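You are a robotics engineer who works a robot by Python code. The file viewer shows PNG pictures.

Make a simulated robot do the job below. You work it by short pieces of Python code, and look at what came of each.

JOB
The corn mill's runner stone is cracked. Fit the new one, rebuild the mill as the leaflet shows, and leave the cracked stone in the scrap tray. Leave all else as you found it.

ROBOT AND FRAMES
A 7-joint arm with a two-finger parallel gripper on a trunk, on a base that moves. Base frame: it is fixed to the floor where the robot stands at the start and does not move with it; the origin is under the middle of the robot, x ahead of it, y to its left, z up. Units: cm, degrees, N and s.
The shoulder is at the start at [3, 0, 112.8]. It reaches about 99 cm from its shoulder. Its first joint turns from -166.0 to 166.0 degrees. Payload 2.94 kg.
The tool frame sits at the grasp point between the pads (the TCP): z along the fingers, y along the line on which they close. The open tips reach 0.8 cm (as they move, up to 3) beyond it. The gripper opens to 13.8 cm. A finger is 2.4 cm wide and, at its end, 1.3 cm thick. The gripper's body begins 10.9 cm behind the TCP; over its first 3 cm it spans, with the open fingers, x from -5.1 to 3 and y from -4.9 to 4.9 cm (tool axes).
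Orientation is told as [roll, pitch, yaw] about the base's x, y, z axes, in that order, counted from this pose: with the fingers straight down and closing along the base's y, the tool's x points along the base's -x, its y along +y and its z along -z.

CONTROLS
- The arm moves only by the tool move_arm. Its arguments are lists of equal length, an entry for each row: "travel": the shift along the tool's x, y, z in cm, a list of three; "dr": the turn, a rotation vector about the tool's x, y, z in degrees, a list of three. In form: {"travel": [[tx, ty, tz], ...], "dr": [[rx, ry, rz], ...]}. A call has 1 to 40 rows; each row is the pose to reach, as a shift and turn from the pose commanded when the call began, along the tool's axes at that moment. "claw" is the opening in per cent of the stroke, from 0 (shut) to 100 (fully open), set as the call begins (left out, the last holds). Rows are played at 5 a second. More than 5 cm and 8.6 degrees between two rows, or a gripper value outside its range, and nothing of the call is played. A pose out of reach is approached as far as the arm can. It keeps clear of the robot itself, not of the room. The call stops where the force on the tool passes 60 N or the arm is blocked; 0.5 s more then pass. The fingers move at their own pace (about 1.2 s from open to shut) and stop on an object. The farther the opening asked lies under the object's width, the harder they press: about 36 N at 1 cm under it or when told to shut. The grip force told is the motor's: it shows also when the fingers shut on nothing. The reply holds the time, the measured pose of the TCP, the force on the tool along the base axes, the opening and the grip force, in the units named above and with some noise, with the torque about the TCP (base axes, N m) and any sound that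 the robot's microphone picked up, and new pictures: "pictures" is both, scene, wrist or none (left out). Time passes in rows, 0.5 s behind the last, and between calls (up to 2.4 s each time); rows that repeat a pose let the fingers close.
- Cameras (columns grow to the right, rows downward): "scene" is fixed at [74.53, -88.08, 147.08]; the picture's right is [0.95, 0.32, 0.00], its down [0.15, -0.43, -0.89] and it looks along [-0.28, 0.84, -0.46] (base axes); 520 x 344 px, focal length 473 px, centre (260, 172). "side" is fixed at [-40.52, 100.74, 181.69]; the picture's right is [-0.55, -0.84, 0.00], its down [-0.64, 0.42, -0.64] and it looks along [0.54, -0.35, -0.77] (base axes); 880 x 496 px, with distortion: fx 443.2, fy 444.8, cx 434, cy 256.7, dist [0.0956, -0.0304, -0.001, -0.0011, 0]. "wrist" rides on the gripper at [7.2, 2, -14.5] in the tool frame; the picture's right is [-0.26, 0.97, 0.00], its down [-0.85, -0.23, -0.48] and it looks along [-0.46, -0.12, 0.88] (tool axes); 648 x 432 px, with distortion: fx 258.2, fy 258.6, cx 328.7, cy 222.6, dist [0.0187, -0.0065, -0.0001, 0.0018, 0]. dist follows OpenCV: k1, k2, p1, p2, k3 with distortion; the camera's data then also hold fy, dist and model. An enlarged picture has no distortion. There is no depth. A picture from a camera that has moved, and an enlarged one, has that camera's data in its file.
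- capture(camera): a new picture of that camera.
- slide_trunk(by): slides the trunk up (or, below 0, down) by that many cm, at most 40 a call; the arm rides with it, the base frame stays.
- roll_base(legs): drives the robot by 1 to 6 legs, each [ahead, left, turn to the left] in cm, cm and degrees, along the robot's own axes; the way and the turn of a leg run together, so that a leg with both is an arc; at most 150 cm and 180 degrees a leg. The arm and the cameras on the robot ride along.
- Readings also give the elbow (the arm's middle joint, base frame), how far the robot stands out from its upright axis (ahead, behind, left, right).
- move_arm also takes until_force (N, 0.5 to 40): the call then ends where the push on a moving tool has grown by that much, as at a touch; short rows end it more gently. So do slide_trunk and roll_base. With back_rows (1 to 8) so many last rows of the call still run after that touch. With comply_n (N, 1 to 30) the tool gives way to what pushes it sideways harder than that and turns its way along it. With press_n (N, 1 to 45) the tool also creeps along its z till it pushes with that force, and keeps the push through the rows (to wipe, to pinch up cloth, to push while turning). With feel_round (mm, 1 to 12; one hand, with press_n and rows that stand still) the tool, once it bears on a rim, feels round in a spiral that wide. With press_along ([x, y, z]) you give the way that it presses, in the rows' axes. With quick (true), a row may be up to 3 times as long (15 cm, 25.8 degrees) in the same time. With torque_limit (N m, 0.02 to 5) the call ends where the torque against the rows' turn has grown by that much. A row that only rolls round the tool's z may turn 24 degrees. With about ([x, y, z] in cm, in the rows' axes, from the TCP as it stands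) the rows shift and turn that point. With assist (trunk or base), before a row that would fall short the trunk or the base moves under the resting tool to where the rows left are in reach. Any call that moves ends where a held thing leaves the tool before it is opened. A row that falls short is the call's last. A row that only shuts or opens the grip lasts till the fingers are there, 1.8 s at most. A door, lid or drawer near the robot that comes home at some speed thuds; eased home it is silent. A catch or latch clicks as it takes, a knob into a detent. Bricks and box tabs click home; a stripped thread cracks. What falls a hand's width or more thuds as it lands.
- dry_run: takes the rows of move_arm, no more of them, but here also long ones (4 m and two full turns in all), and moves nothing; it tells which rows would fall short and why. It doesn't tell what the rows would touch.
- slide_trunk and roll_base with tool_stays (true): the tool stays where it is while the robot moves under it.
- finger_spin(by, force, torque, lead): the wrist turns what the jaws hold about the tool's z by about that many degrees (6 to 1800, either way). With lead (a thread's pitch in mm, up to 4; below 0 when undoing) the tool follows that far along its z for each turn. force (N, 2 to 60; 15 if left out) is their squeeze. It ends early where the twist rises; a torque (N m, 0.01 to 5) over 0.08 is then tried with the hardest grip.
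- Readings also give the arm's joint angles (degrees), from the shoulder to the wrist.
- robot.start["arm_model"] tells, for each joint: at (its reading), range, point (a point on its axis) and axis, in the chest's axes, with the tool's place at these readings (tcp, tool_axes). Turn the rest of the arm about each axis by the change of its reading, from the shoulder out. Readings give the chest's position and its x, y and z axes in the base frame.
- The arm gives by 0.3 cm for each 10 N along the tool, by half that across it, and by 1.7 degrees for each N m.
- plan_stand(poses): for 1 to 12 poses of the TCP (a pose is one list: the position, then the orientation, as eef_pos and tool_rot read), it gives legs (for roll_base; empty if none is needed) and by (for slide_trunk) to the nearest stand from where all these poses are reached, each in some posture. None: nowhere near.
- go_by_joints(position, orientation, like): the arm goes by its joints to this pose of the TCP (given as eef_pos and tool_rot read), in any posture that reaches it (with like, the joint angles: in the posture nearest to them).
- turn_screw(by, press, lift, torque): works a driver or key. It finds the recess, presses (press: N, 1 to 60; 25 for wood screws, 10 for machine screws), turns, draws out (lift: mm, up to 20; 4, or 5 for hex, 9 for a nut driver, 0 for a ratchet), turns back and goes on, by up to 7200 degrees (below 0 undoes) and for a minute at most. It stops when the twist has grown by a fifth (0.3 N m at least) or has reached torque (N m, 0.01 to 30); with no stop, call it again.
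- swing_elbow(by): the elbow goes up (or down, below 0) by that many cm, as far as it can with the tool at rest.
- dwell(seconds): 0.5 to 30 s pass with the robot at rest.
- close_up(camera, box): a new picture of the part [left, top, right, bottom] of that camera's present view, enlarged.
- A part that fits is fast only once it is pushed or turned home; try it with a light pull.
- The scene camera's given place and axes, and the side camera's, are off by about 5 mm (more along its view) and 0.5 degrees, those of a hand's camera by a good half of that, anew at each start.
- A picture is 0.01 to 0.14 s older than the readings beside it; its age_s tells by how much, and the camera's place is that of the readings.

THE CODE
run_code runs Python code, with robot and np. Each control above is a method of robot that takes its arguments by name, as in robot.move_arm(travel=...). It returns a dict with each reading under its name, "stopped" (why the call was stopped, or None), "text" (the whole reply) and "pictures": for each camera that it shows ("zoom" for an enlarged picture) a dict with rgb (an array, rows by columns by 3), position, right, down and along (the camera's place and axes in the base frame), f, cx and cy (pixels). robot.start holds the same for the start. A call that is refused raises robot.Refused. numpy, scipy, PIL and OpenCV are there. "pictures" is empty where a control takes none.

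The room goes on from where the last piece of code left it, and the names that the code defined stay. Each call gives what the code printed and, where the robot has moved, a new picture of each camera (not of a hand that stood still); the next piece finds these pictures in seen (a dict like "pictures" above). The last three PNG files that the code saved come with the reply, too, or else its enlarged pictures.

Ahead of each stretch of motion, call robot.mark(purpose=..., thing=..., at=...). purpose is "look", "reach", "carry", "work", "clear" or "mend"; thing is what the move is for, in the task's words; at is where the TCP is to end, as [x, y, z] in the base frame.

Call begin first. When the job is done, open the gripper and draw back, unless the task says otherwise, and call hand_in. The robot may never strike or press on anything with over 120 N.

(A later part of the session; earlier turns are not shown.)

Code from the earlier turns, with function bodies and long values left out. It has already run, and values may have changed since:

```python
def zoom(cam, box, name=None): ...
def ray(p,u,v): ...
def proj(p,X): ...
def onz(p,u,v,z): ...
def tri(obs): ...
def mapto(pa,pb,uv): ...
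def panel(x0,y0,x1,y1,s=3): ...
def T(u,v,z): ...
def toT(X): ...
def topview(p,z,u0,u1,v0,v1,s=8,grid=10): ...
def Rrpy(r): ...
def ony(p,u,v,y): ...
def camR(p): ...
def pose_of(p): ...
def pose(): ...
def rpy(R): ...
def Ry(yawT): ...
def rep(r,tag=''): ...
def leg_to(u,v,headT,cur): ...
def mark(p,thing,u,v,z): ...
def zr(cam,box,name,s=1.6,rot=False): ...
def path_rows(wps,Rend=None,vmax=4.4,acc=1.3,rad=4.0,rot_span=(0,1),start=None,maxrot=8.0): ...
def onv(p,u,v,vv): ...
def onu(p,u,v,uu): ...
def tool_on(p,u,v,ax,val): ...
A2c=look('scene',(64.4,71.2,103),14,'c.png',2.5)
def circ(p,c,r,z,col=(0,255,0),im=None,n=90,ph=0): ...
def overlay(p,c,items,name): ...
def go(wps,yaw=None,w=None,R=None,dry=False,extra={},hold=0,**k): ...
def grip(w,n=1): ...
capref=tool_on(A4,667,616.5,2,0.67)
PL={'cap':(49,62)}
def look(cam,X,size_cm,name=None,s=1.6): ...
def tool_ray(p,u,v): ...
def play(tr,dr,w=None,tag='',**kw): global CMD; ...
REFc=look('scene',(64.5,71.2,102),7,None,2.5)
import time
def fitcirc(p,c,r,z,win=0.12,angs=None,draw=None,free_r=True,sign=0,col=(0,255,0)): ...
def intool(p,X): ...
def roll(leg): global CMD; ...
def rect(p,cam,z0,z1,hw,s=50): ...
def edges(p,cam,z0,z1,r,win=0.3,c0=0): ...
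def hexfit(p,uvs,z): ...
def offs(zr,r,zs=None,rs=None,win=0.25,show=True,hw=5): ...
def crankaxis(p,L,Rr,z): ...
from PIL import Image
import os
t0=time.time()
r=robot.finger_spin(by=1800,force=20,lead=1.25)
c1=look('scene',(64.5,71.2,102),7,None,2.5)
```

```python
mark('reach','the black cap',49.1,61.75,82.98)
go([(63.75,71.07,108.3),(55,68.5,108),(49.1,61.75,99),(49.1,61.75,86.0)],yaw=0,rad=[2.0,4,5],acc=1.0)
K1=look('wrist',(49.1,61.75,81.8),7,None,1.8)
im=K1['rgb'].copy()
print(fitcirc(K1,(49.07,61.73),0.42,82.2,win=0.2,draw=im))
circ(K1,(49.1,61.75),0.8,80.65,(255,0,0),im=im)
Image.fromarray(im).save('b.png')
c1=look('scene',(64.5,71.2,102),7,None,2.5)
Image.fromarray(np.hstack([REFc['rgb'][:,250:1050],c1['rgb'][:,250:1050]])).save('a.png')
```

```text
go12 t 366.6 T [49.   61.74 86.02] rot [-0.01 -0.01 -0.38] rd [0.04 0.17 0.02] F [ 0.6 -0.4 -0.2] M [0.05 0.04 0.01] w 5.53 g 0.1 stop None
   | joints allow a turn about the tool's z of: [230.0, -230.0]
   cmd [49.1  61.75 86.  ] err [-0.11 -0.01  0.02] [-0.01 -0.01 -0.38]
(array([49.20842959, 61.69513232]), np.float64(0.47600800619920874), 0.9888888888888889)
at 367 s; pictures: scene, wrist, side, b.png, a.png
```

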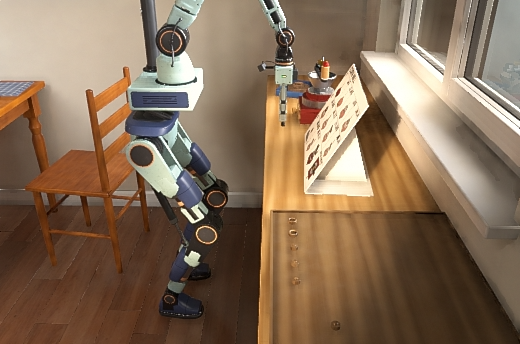

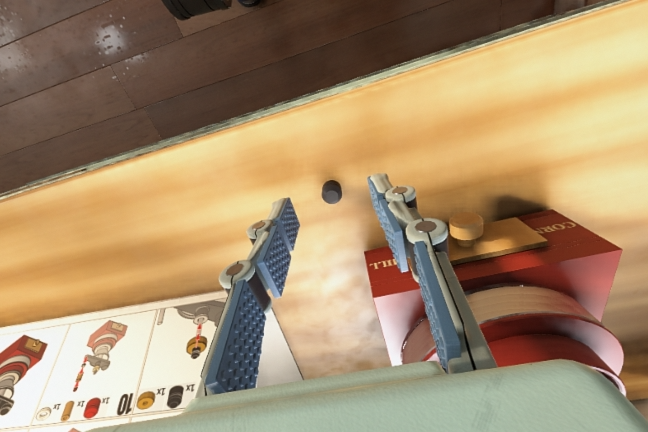

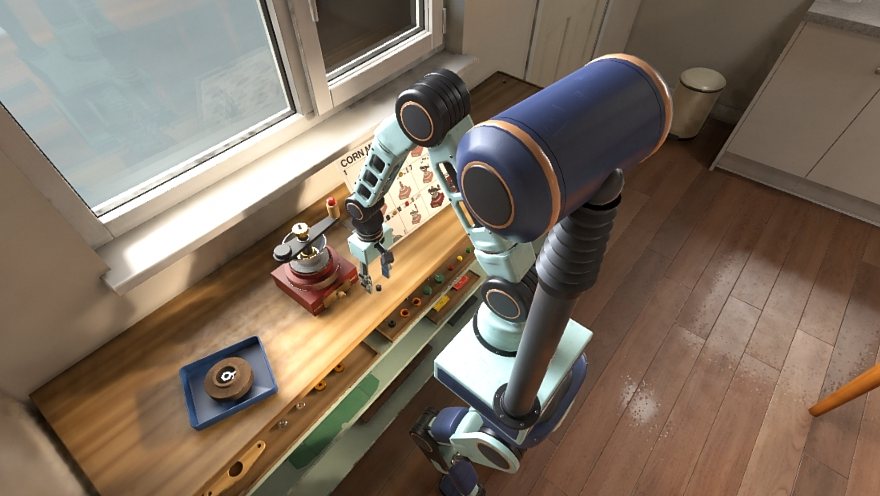

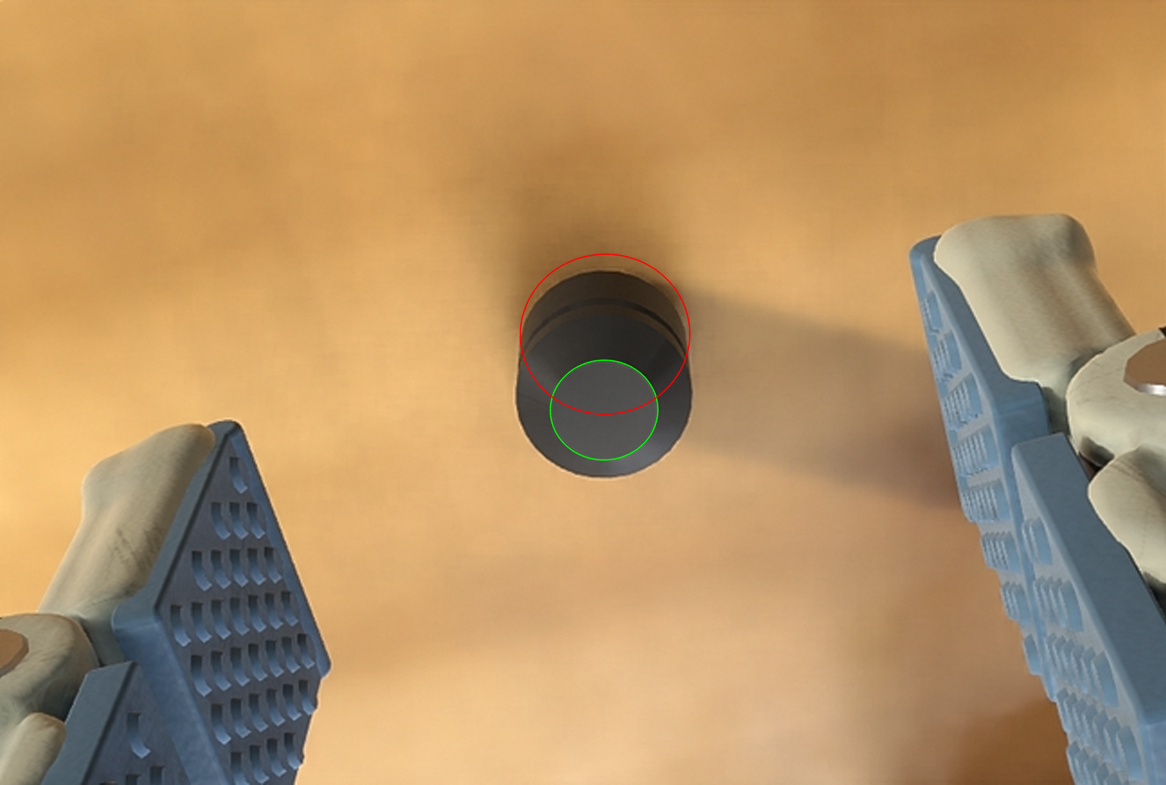

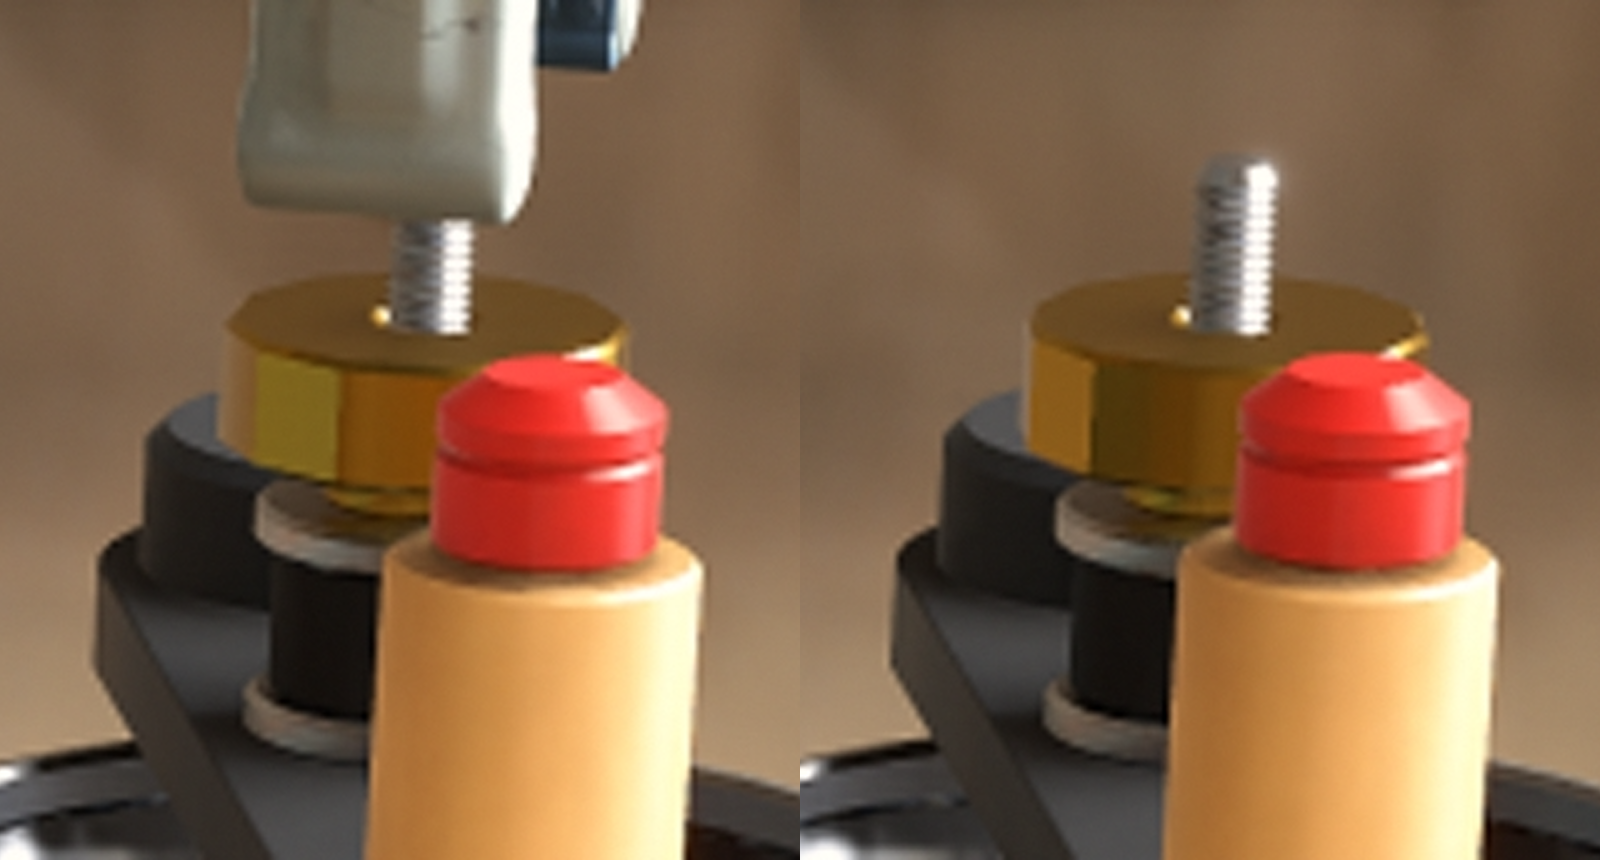

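```python
print(intool(K1,(49.208,61.695,82.2)), toT(K1['pose'][0]))
go([(49.25,61.71,83.1)],yaw=0,w=3.0,acc=0.5,vmax=1.0)
grip(0.5)
K2=look('wrist',(49.2,61.7,81.8),7,None,1.8)
im=K2['rgb'].copy()
f=fitcirc(K2,(49.21,61.7),0.476,82.2,win=0.15,draw=im);print(f,intool(K2,(*f[0],82.2)))
Image.fromarray(im).save('b.png')
c2=look('scene',(49.6,61.75,82),8,'a.png',1.5)
c=look('side',(49.1,61.75,82),10,'c.png',1.0)
```

```text
[-0.21235522 -0.04755013  3.82183316] [48.99522863 61.74470817 86.02178256]
go4 t 367.8 T [49.31 61.72 83.01] rot [-0.03  0.11 -0.11] rd [-0.09  0.09  0.06] F [-1.1 -0.8 -0.4] M [0.02 0.   0.  ] w 2.99 g 0.0 stop None
   | joints allow a turn about the tool's z of: [230.0, -230.0]
   cmd [49.25 61.71 83.1 ] err [ 0.06  0.01 -0.09] [-0.03  0.11 -0.11]
grip t 368.5 T [49.31 61.77 83.  ] rot [-0.03  0.11 -0.12] rd [-0.08  0.09  0.07] F [-0.1  0.6  0.5] M [-0.    0.02 -0.01] w 1.6 g 35.8 stop None
   | mean force: [-0.08, 0.0, 0.21]
   | joints allow a turn about the tool's z of: [230.0, -230.0]
   cmd [49.25 61.71 83.1 ] err [ 0.06  0.06 -0.1 ] [-0.03  0.11 -0.12]
(array([49.32491187, 61.77116287]), np.float64(0.4730123575302527), 0.9887640449438202) [-0.01735987 -0.00165279  0.79710599]
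at 369 s; pictures: scene, wrist, side, b.png, a.png, c.png
```

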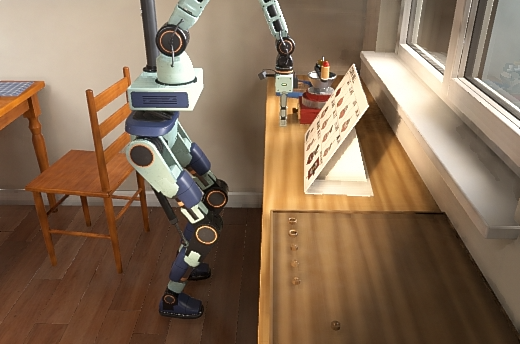

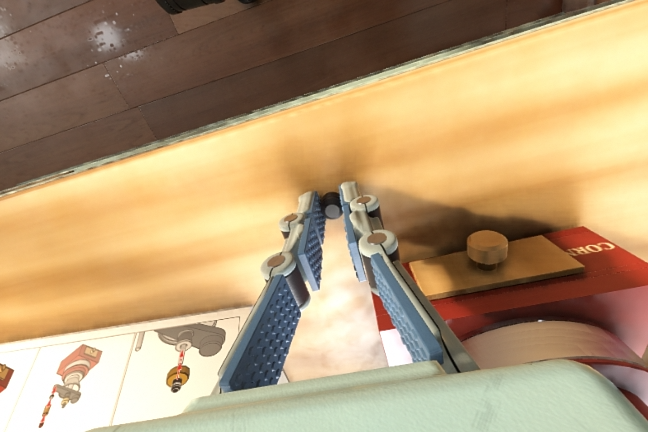

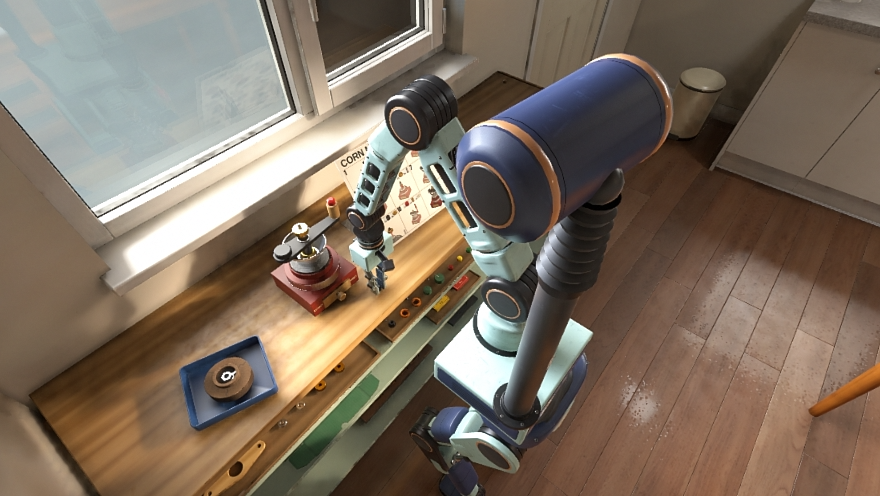

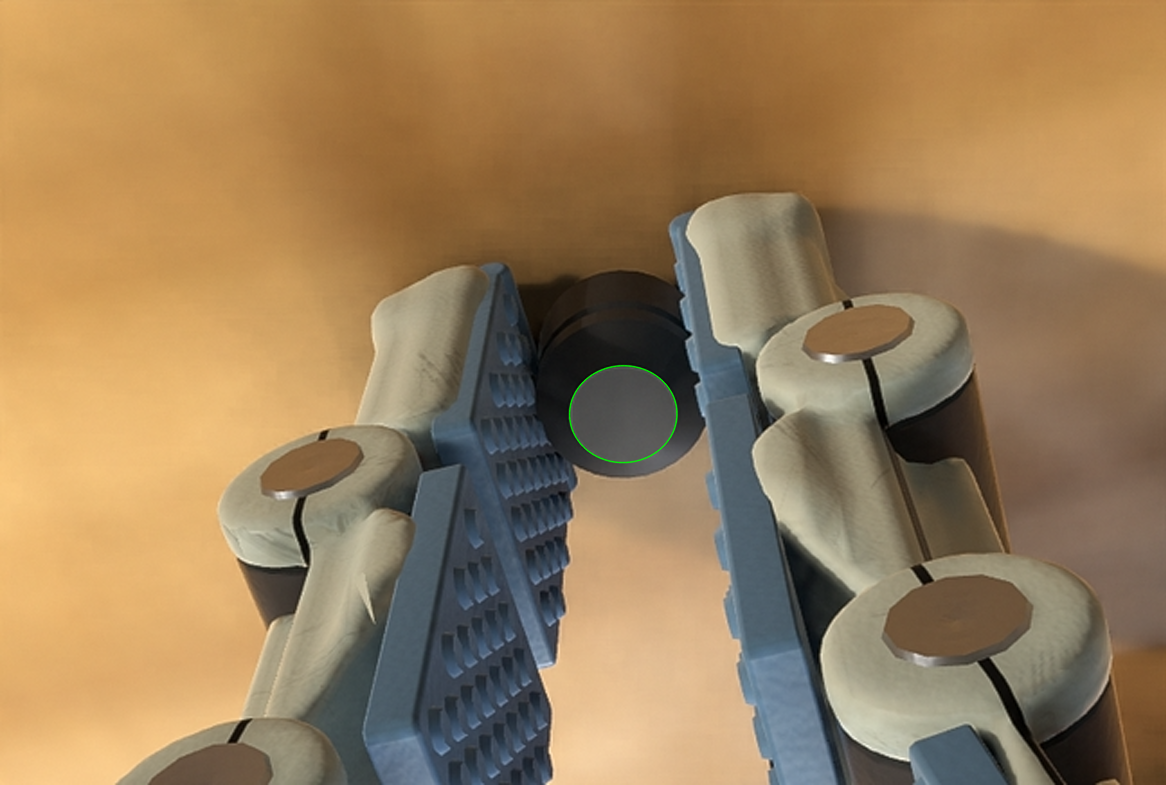

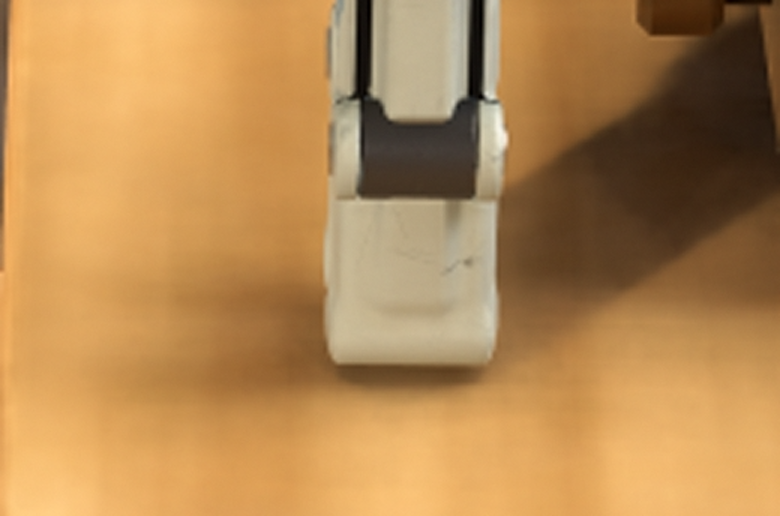

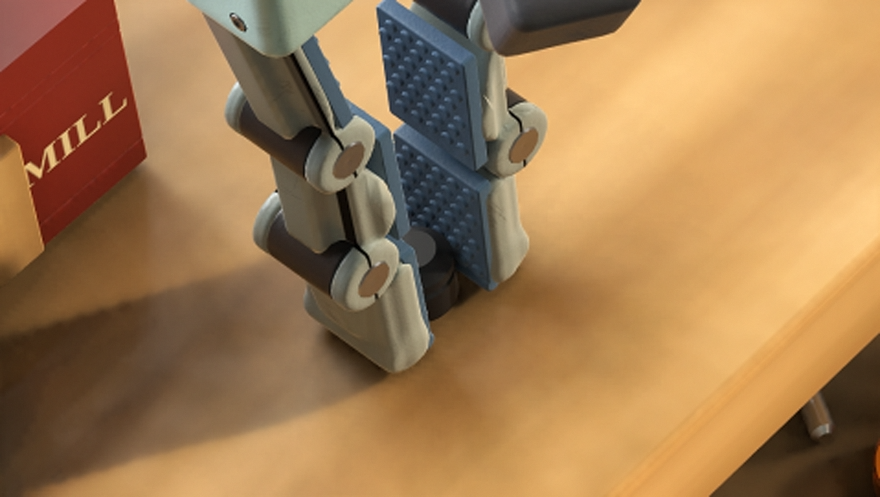

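```python
mark('carry','the black cap',63.72,71.05,106.05)
go([(49.25,61.71,100),(56,66.5,110),(63.72,71.05,110),(63.72,71.05,107.6)],yaw=0,rad=[5,4,1.8],acc=0.9)
K3=look('wrist',(63.7,71.05,105),7,None,1.8)
im=K3['rgb'].copy()
zt=toT(K3['pose'][0])[2]-0.8
f=fitcirc(K3,tuple(toT(K3['pose'][0])[:2]),0.475,zt,win=0.15,draw=im);print('cap',f,intool(K3,(*f[0],zt)))
f=fitcirc(K3,(63.72,71.05),1.9,103.1,win=0.25,draw=im,angs=np.r_[130:230:3,-50:50:3],col=(255,0,0));print('nut',f,intool(K3,(*f[0],103.1)))
Image.fromarray(im).save('b.png')
offs((105.5,106.3),1.2)
c1=look('scene',(64.5,71.2,102),7,None,2.5)
c2=look('scene',(64.5,71.2,105),8,'a.png',2.0)
```

```text
go13 t 371.6 T [ 63.63  70.97 107.5 ] rot [ 0.01  0.17 -0.02] rd [0.21 0.15 0.08] F [-0.1 -0.4  0.4] M [0.01 0.02 0.04] w 1.6 g 36.0 stop None
   | joints allow a turn about the tool's z of: [200.0, -220.0]
   cmd [ 63.72  71.05 107.6 ] err [-0.09 -0.08 -0.1 ] [ 0.01  0.17 -0.02]
cap (array([63.64317749, 70.9681929 ]), np.float64(0.4734885699209217), 0.9777777777777777) [-0.01734853 -0.00093742  0.79995078]
nut (array([63.70308832, 70.82066206]), np.float64(1.9080611772949976), 0.4339622641509434) [-0.08826293 -0.14892132  4.39756187]
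scene (np.float64(0.1), np.float64(1.34)) side (np.float64(-0.05), np.float64(1.34)) offset uv [0.114 0.031]
at 372 s; pictures: scene, wrist, side, b.png, c.png, a.png
```

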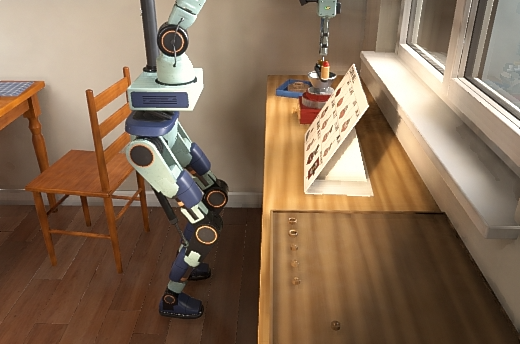

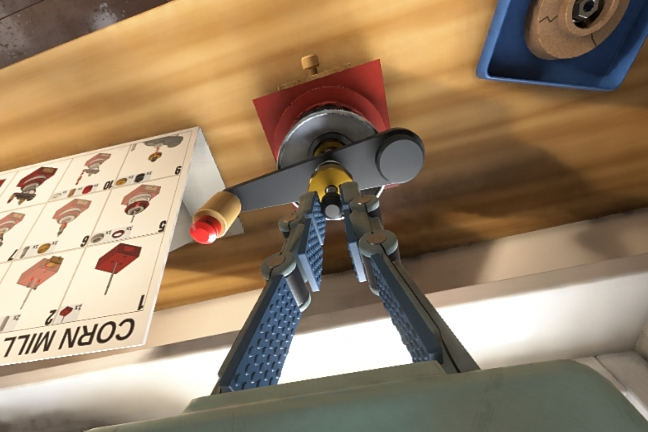

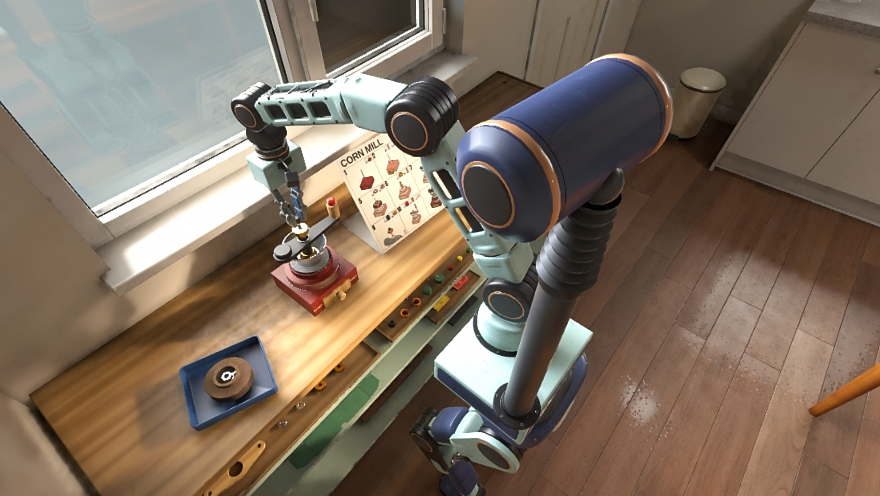

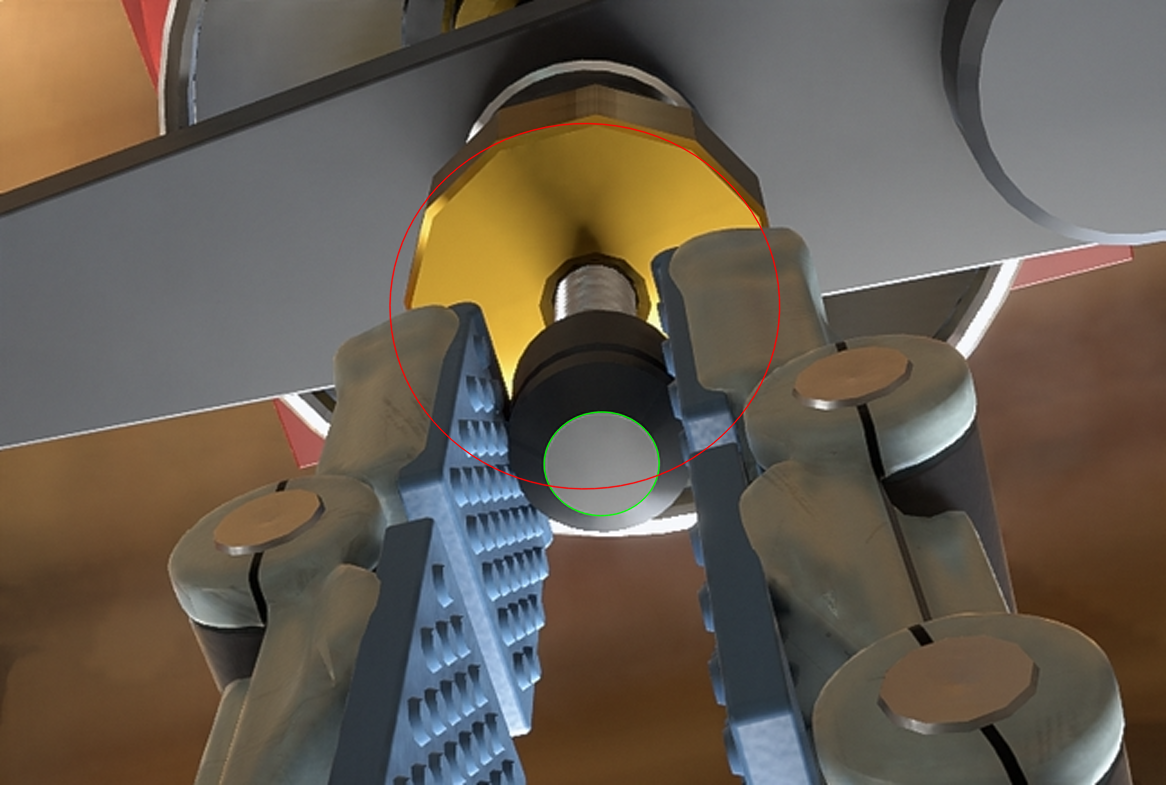

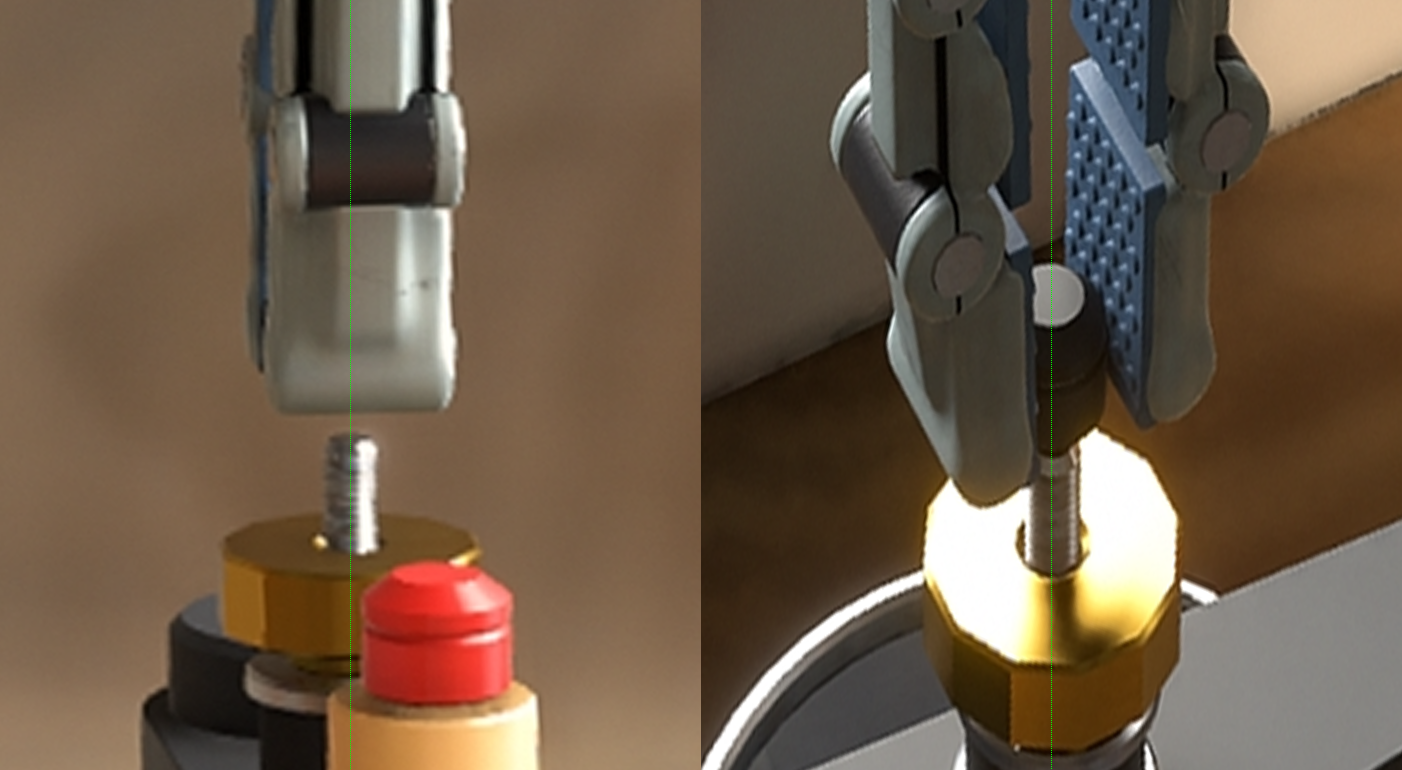

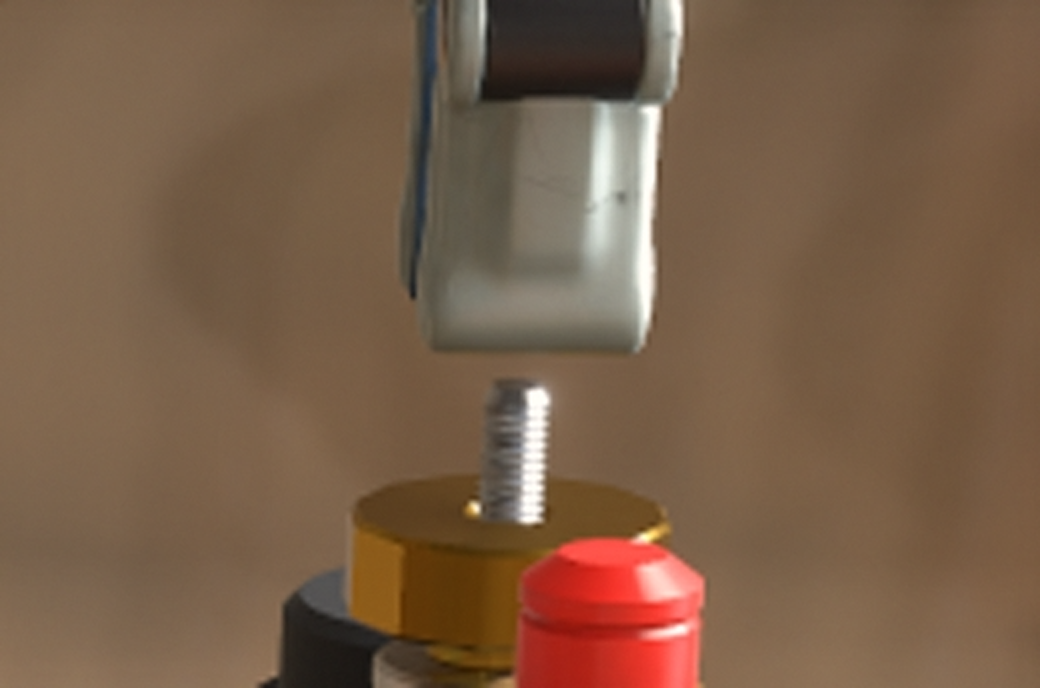

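```python
mark('work','the black cap (press it home)',63.71,71.03,106.0)
r=go([(63.71,71.03,107.2),(63.71,71.03,105.3)],yaw=0,acc=0.2,vmax=0.2,extra=dict(until_force=22))
print(r['text'])
K4=look('wrist',(63.7,71.05,104.5),7,None,1.8)
im=K4['rgb'].copy()
zt=toT(K4['pose'][0])[2]-0.8
f=fitcirc(K4,tuple(toT(K4['pose'][0])[:2]),0.475,zt,win=0.15,draw=im);print('cap',f,intool(K4,(*f[0],zt)))
Image.fromarray(im).save('b.png')
offs((104.0,104.8),1.2)
c1=look('scene',(64.5,71.2,102),7,None,2.5)
Image.fromarray(np.hstack([REFc['rgb'][:,250:1050],c1['rgb'][:,250:1050]])).save('a.png')
```

```text
go12 t 374.2 T [ 63.63  70.98 106.06] rot [ 0.18 -0.24 -0.04] rd [0.06 0.08 0.04] F [-0.6  1.2 15.8] M [0.06 0.02 0.02] w 1.6 g 35.8 stop None
   | joints allow a turn about the tool's z of: [200.0, -220.0]
   | heard: snap
   cmd [ 63.71  71.03 105.3 ] err [-0.08 -0.05  0.76] [ 0.18 -0.25 -0.04]
t: 374.2
eef_pos: [39.37, 86.92, 106.1]
tool_rot: [0.1, -0.2, 17.5]
wrist_force: [-0.9, 1.0, 15.8]
wrist_torque: [0.05, 0.04, 0.02]
gripper_width: 1.6
gripper_force: 35.8
joint angles: [-10.3, 29.1, 3.8, 82.0, -1.8, 68.8, 13.6]
elbow: [10.22, 69.24, 142.42]
joints allow a turn about the tool's z of: [200.0, -220.0]
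trunk travel left (down, up): [-34.8, 10.6]
robot x, y, heading: [-10.37, 58.53, 16.9]
stands out: [61.0, 28.3, 28.3, 28.3]
chest position: [-10.65, 58.9, 112.86]
chest axes: [[0.9567, 0.2911, 0.0015], [-0.2911, 0.9567, 0.0002], [-0.0014, -0.0006, 1.0]]
heard: snap
cap (array([63.6587097 , 70.98703843]), np.float64(0.4736149819008986), 0.9888888888888889) [-0.02540164  0.00360588  0.80013142]
scene (np.float64(0.085), np.float64(1.355)) side (np.float64(0.005), np.float64(1.325)) offset uv [ 0.093 -0.02 ]
at 374 s; pictures: scene, wrist, side, b.png, c.png, a.png
```

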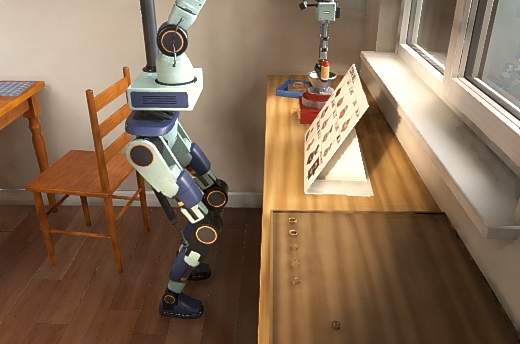

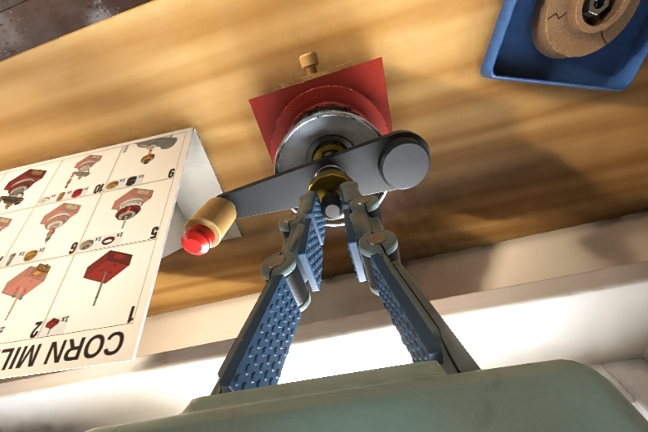

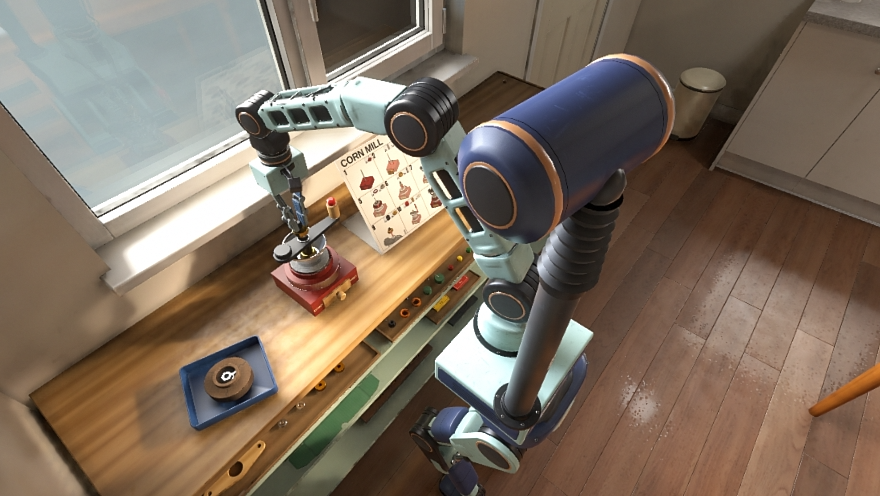

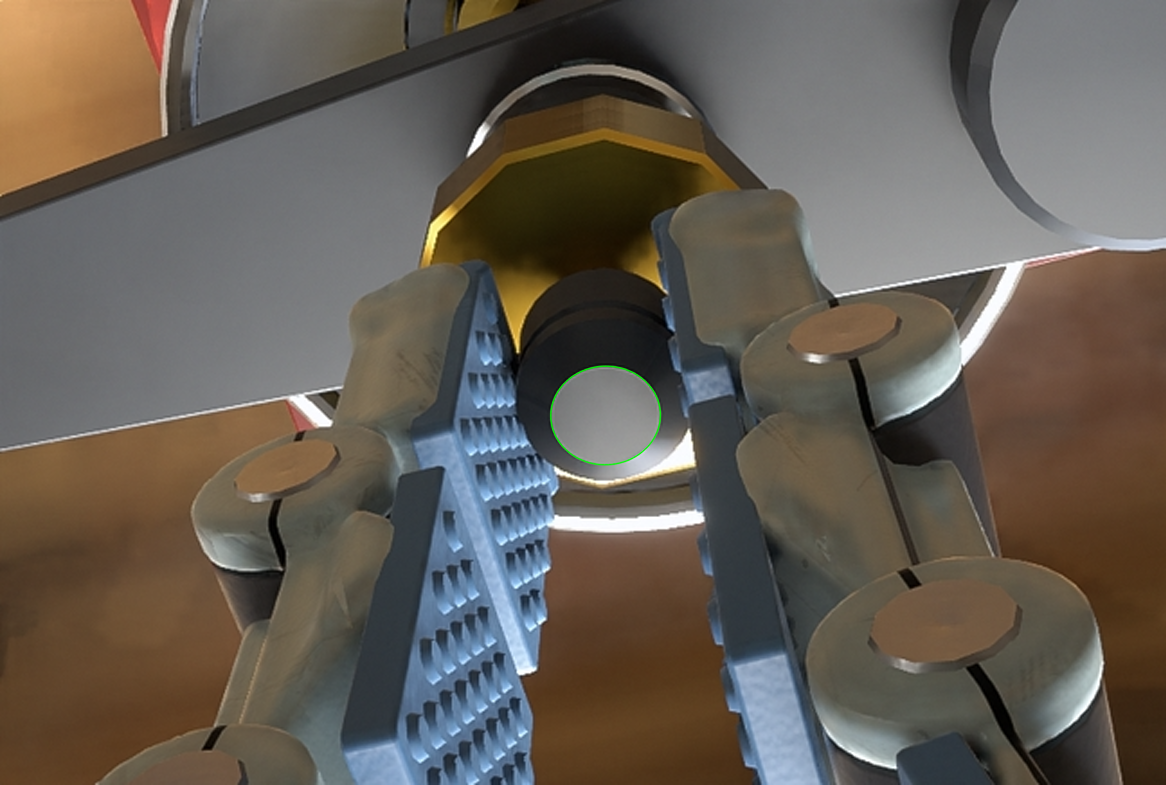

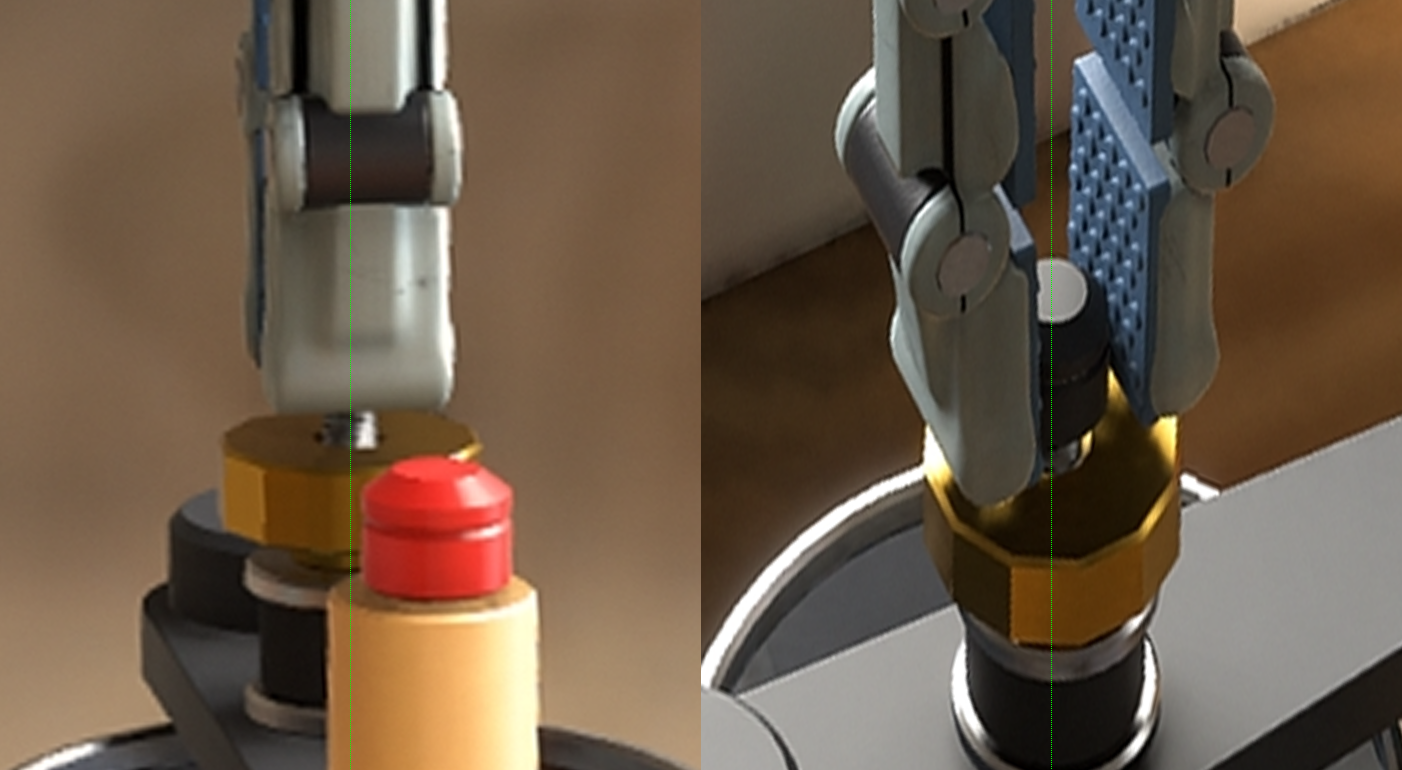

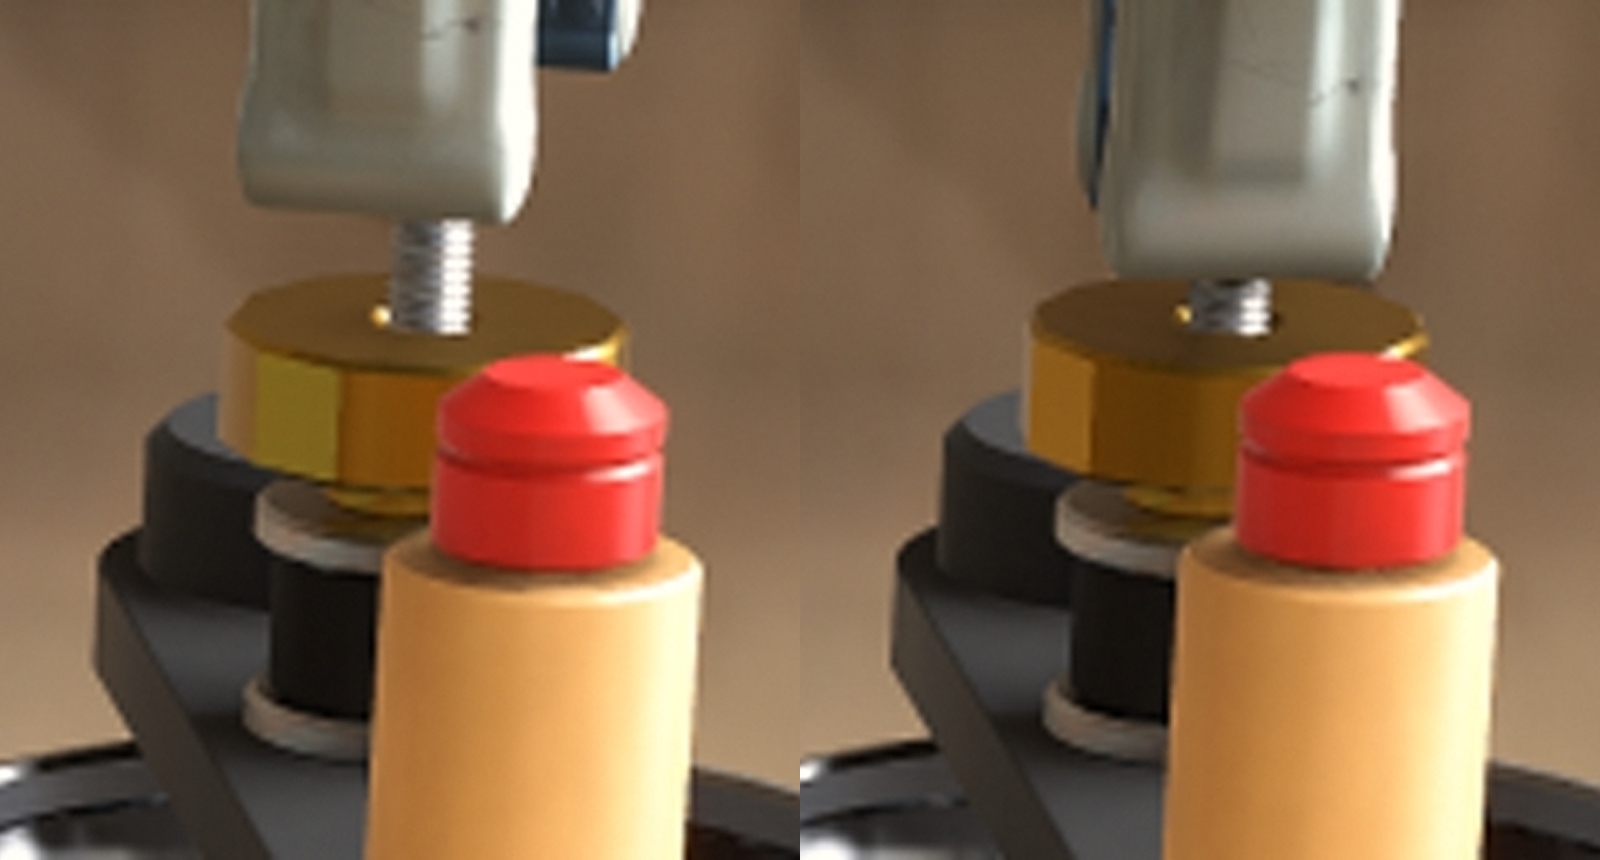

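```python
mark('work','the black cap (light pull to check it)',63.71,71.03,106.28)
r=go([(63.71,71.03,106.28)],yaw=0,acc=0.25,vmax=0.35,hold=2)
c3=look('scene',(64.5,71.2,102),7,None,2.5)
Image.fromarray(np.hstack([c1['rgb'][:,250:1050],c3['rgb'][:,250:1050]])).save('a.png')
```

```text
go6 t 375.5 T [ 63.57  70.84 106.14] rot [ 0.07  0.26 -0.08] rd [ 0.14  0.23 -0.04] F [-0.2 -0.3 -2.3] M [ 0.01 -0.08 -0.01] w 1.6 g 35.3 stop None
   | mean force: [0.41, 0.04, -0.73]
   | joints allow a turn about the tool's z of: [200.0, -220.0]
   cmd [ 63.71  71.03 106.28] err [-0.14 -0.19 -0.14] [ 0.07  0.26 -0.08]
at 376 s; pictures: scene, wrist, side, a.png
```

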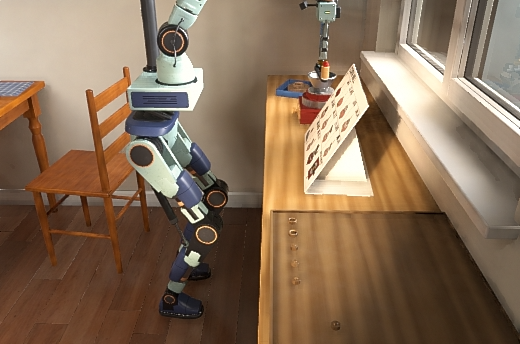

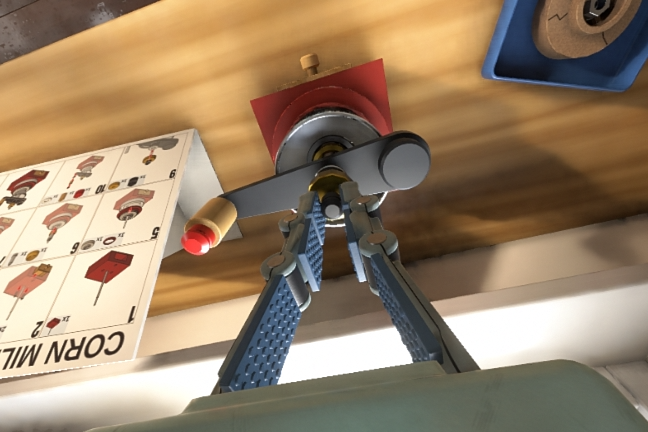

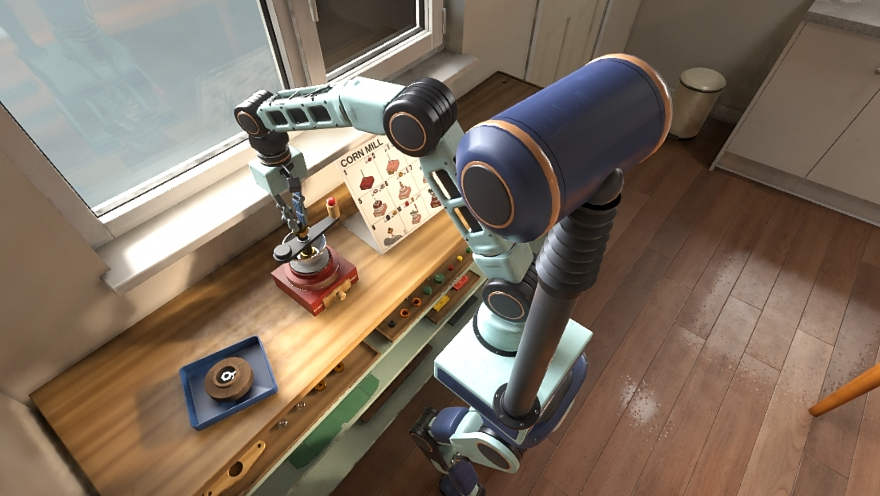

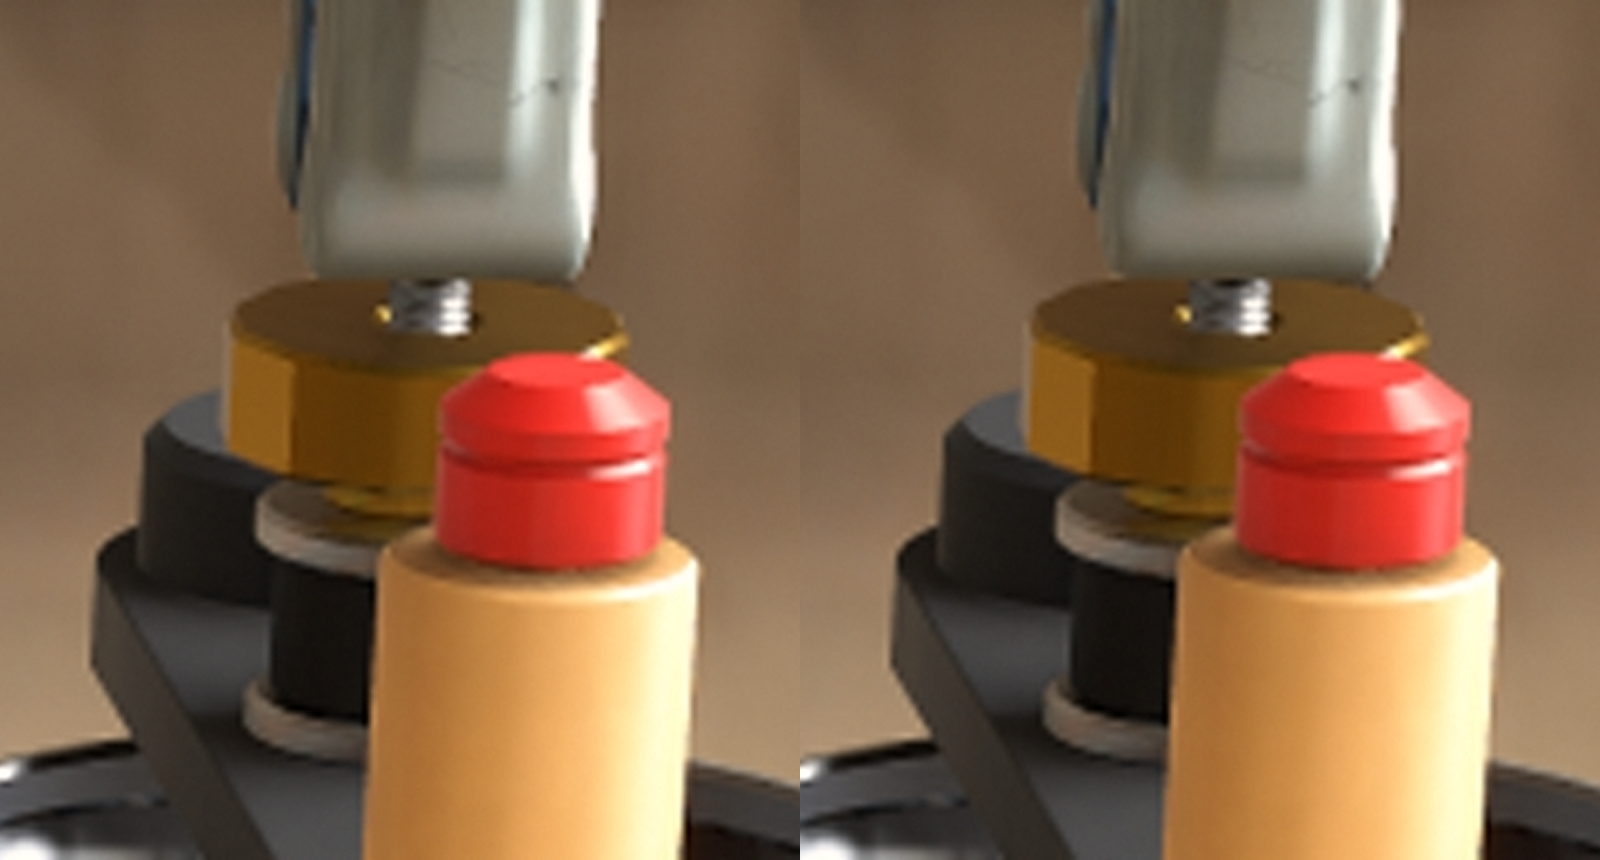

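```python
mark('clear','the rebuilt mill',49,69,116)
grip(4.5)
go([(63.71,71.03,111.5),(49,69,116)],yaw=0,w=9.0,rad=2.5,acc=0.9)
E1=look('scene',(64.4,71.2,103),14,None,2.5)
Image.fromarray(np.hstack([A2c['rgb'][:,300:1000],E1['rgb'][:,300:1000]])).save('a.png')
E2=look('side',(63.8,71.2,94),26,'b.png',1.6)
E3=look('side',(60,85,84),50,'c.png',1.6)
```

```text
grip t 376.3 T [ 63.72  71.11 106.22] rot [ 0.    0.06 -0.16] rd [-0.06 -0.11  0.01] F [-0.6 -0.   0.4] M [ 0.02  0.   -0.02] w 4.52 g 0.1 stop None
   | mean force: [0.06, -0.13, -0.57]
   | joints allow a turn about the tool's z of: [200.0, -220.0]
   cmd [ 63.71  71.03 106.28] err [ 0.01  0.08 -0.06] [-0.    0.06 -0.16]
go9 t 378.5 T [ 49.07  69.11 116.23] rot [ 0.05  0.01 -0.07] rd [ 0.08 -0.13  0.04] F [-0.2 -0.5  0.5] M [-0.    0.02  0.01] w 8.92 g 0.1 stop None
   | joints allow a turn about the tool's z of: [150.0, -180.0]
   cmd [ 49.  69. 116.] err [0.07 0.11 0.23] [ 0.05  0.01 -0.07]
at 379 s; pictures: scene, wrist, side, a.png, b.png, c.png
```

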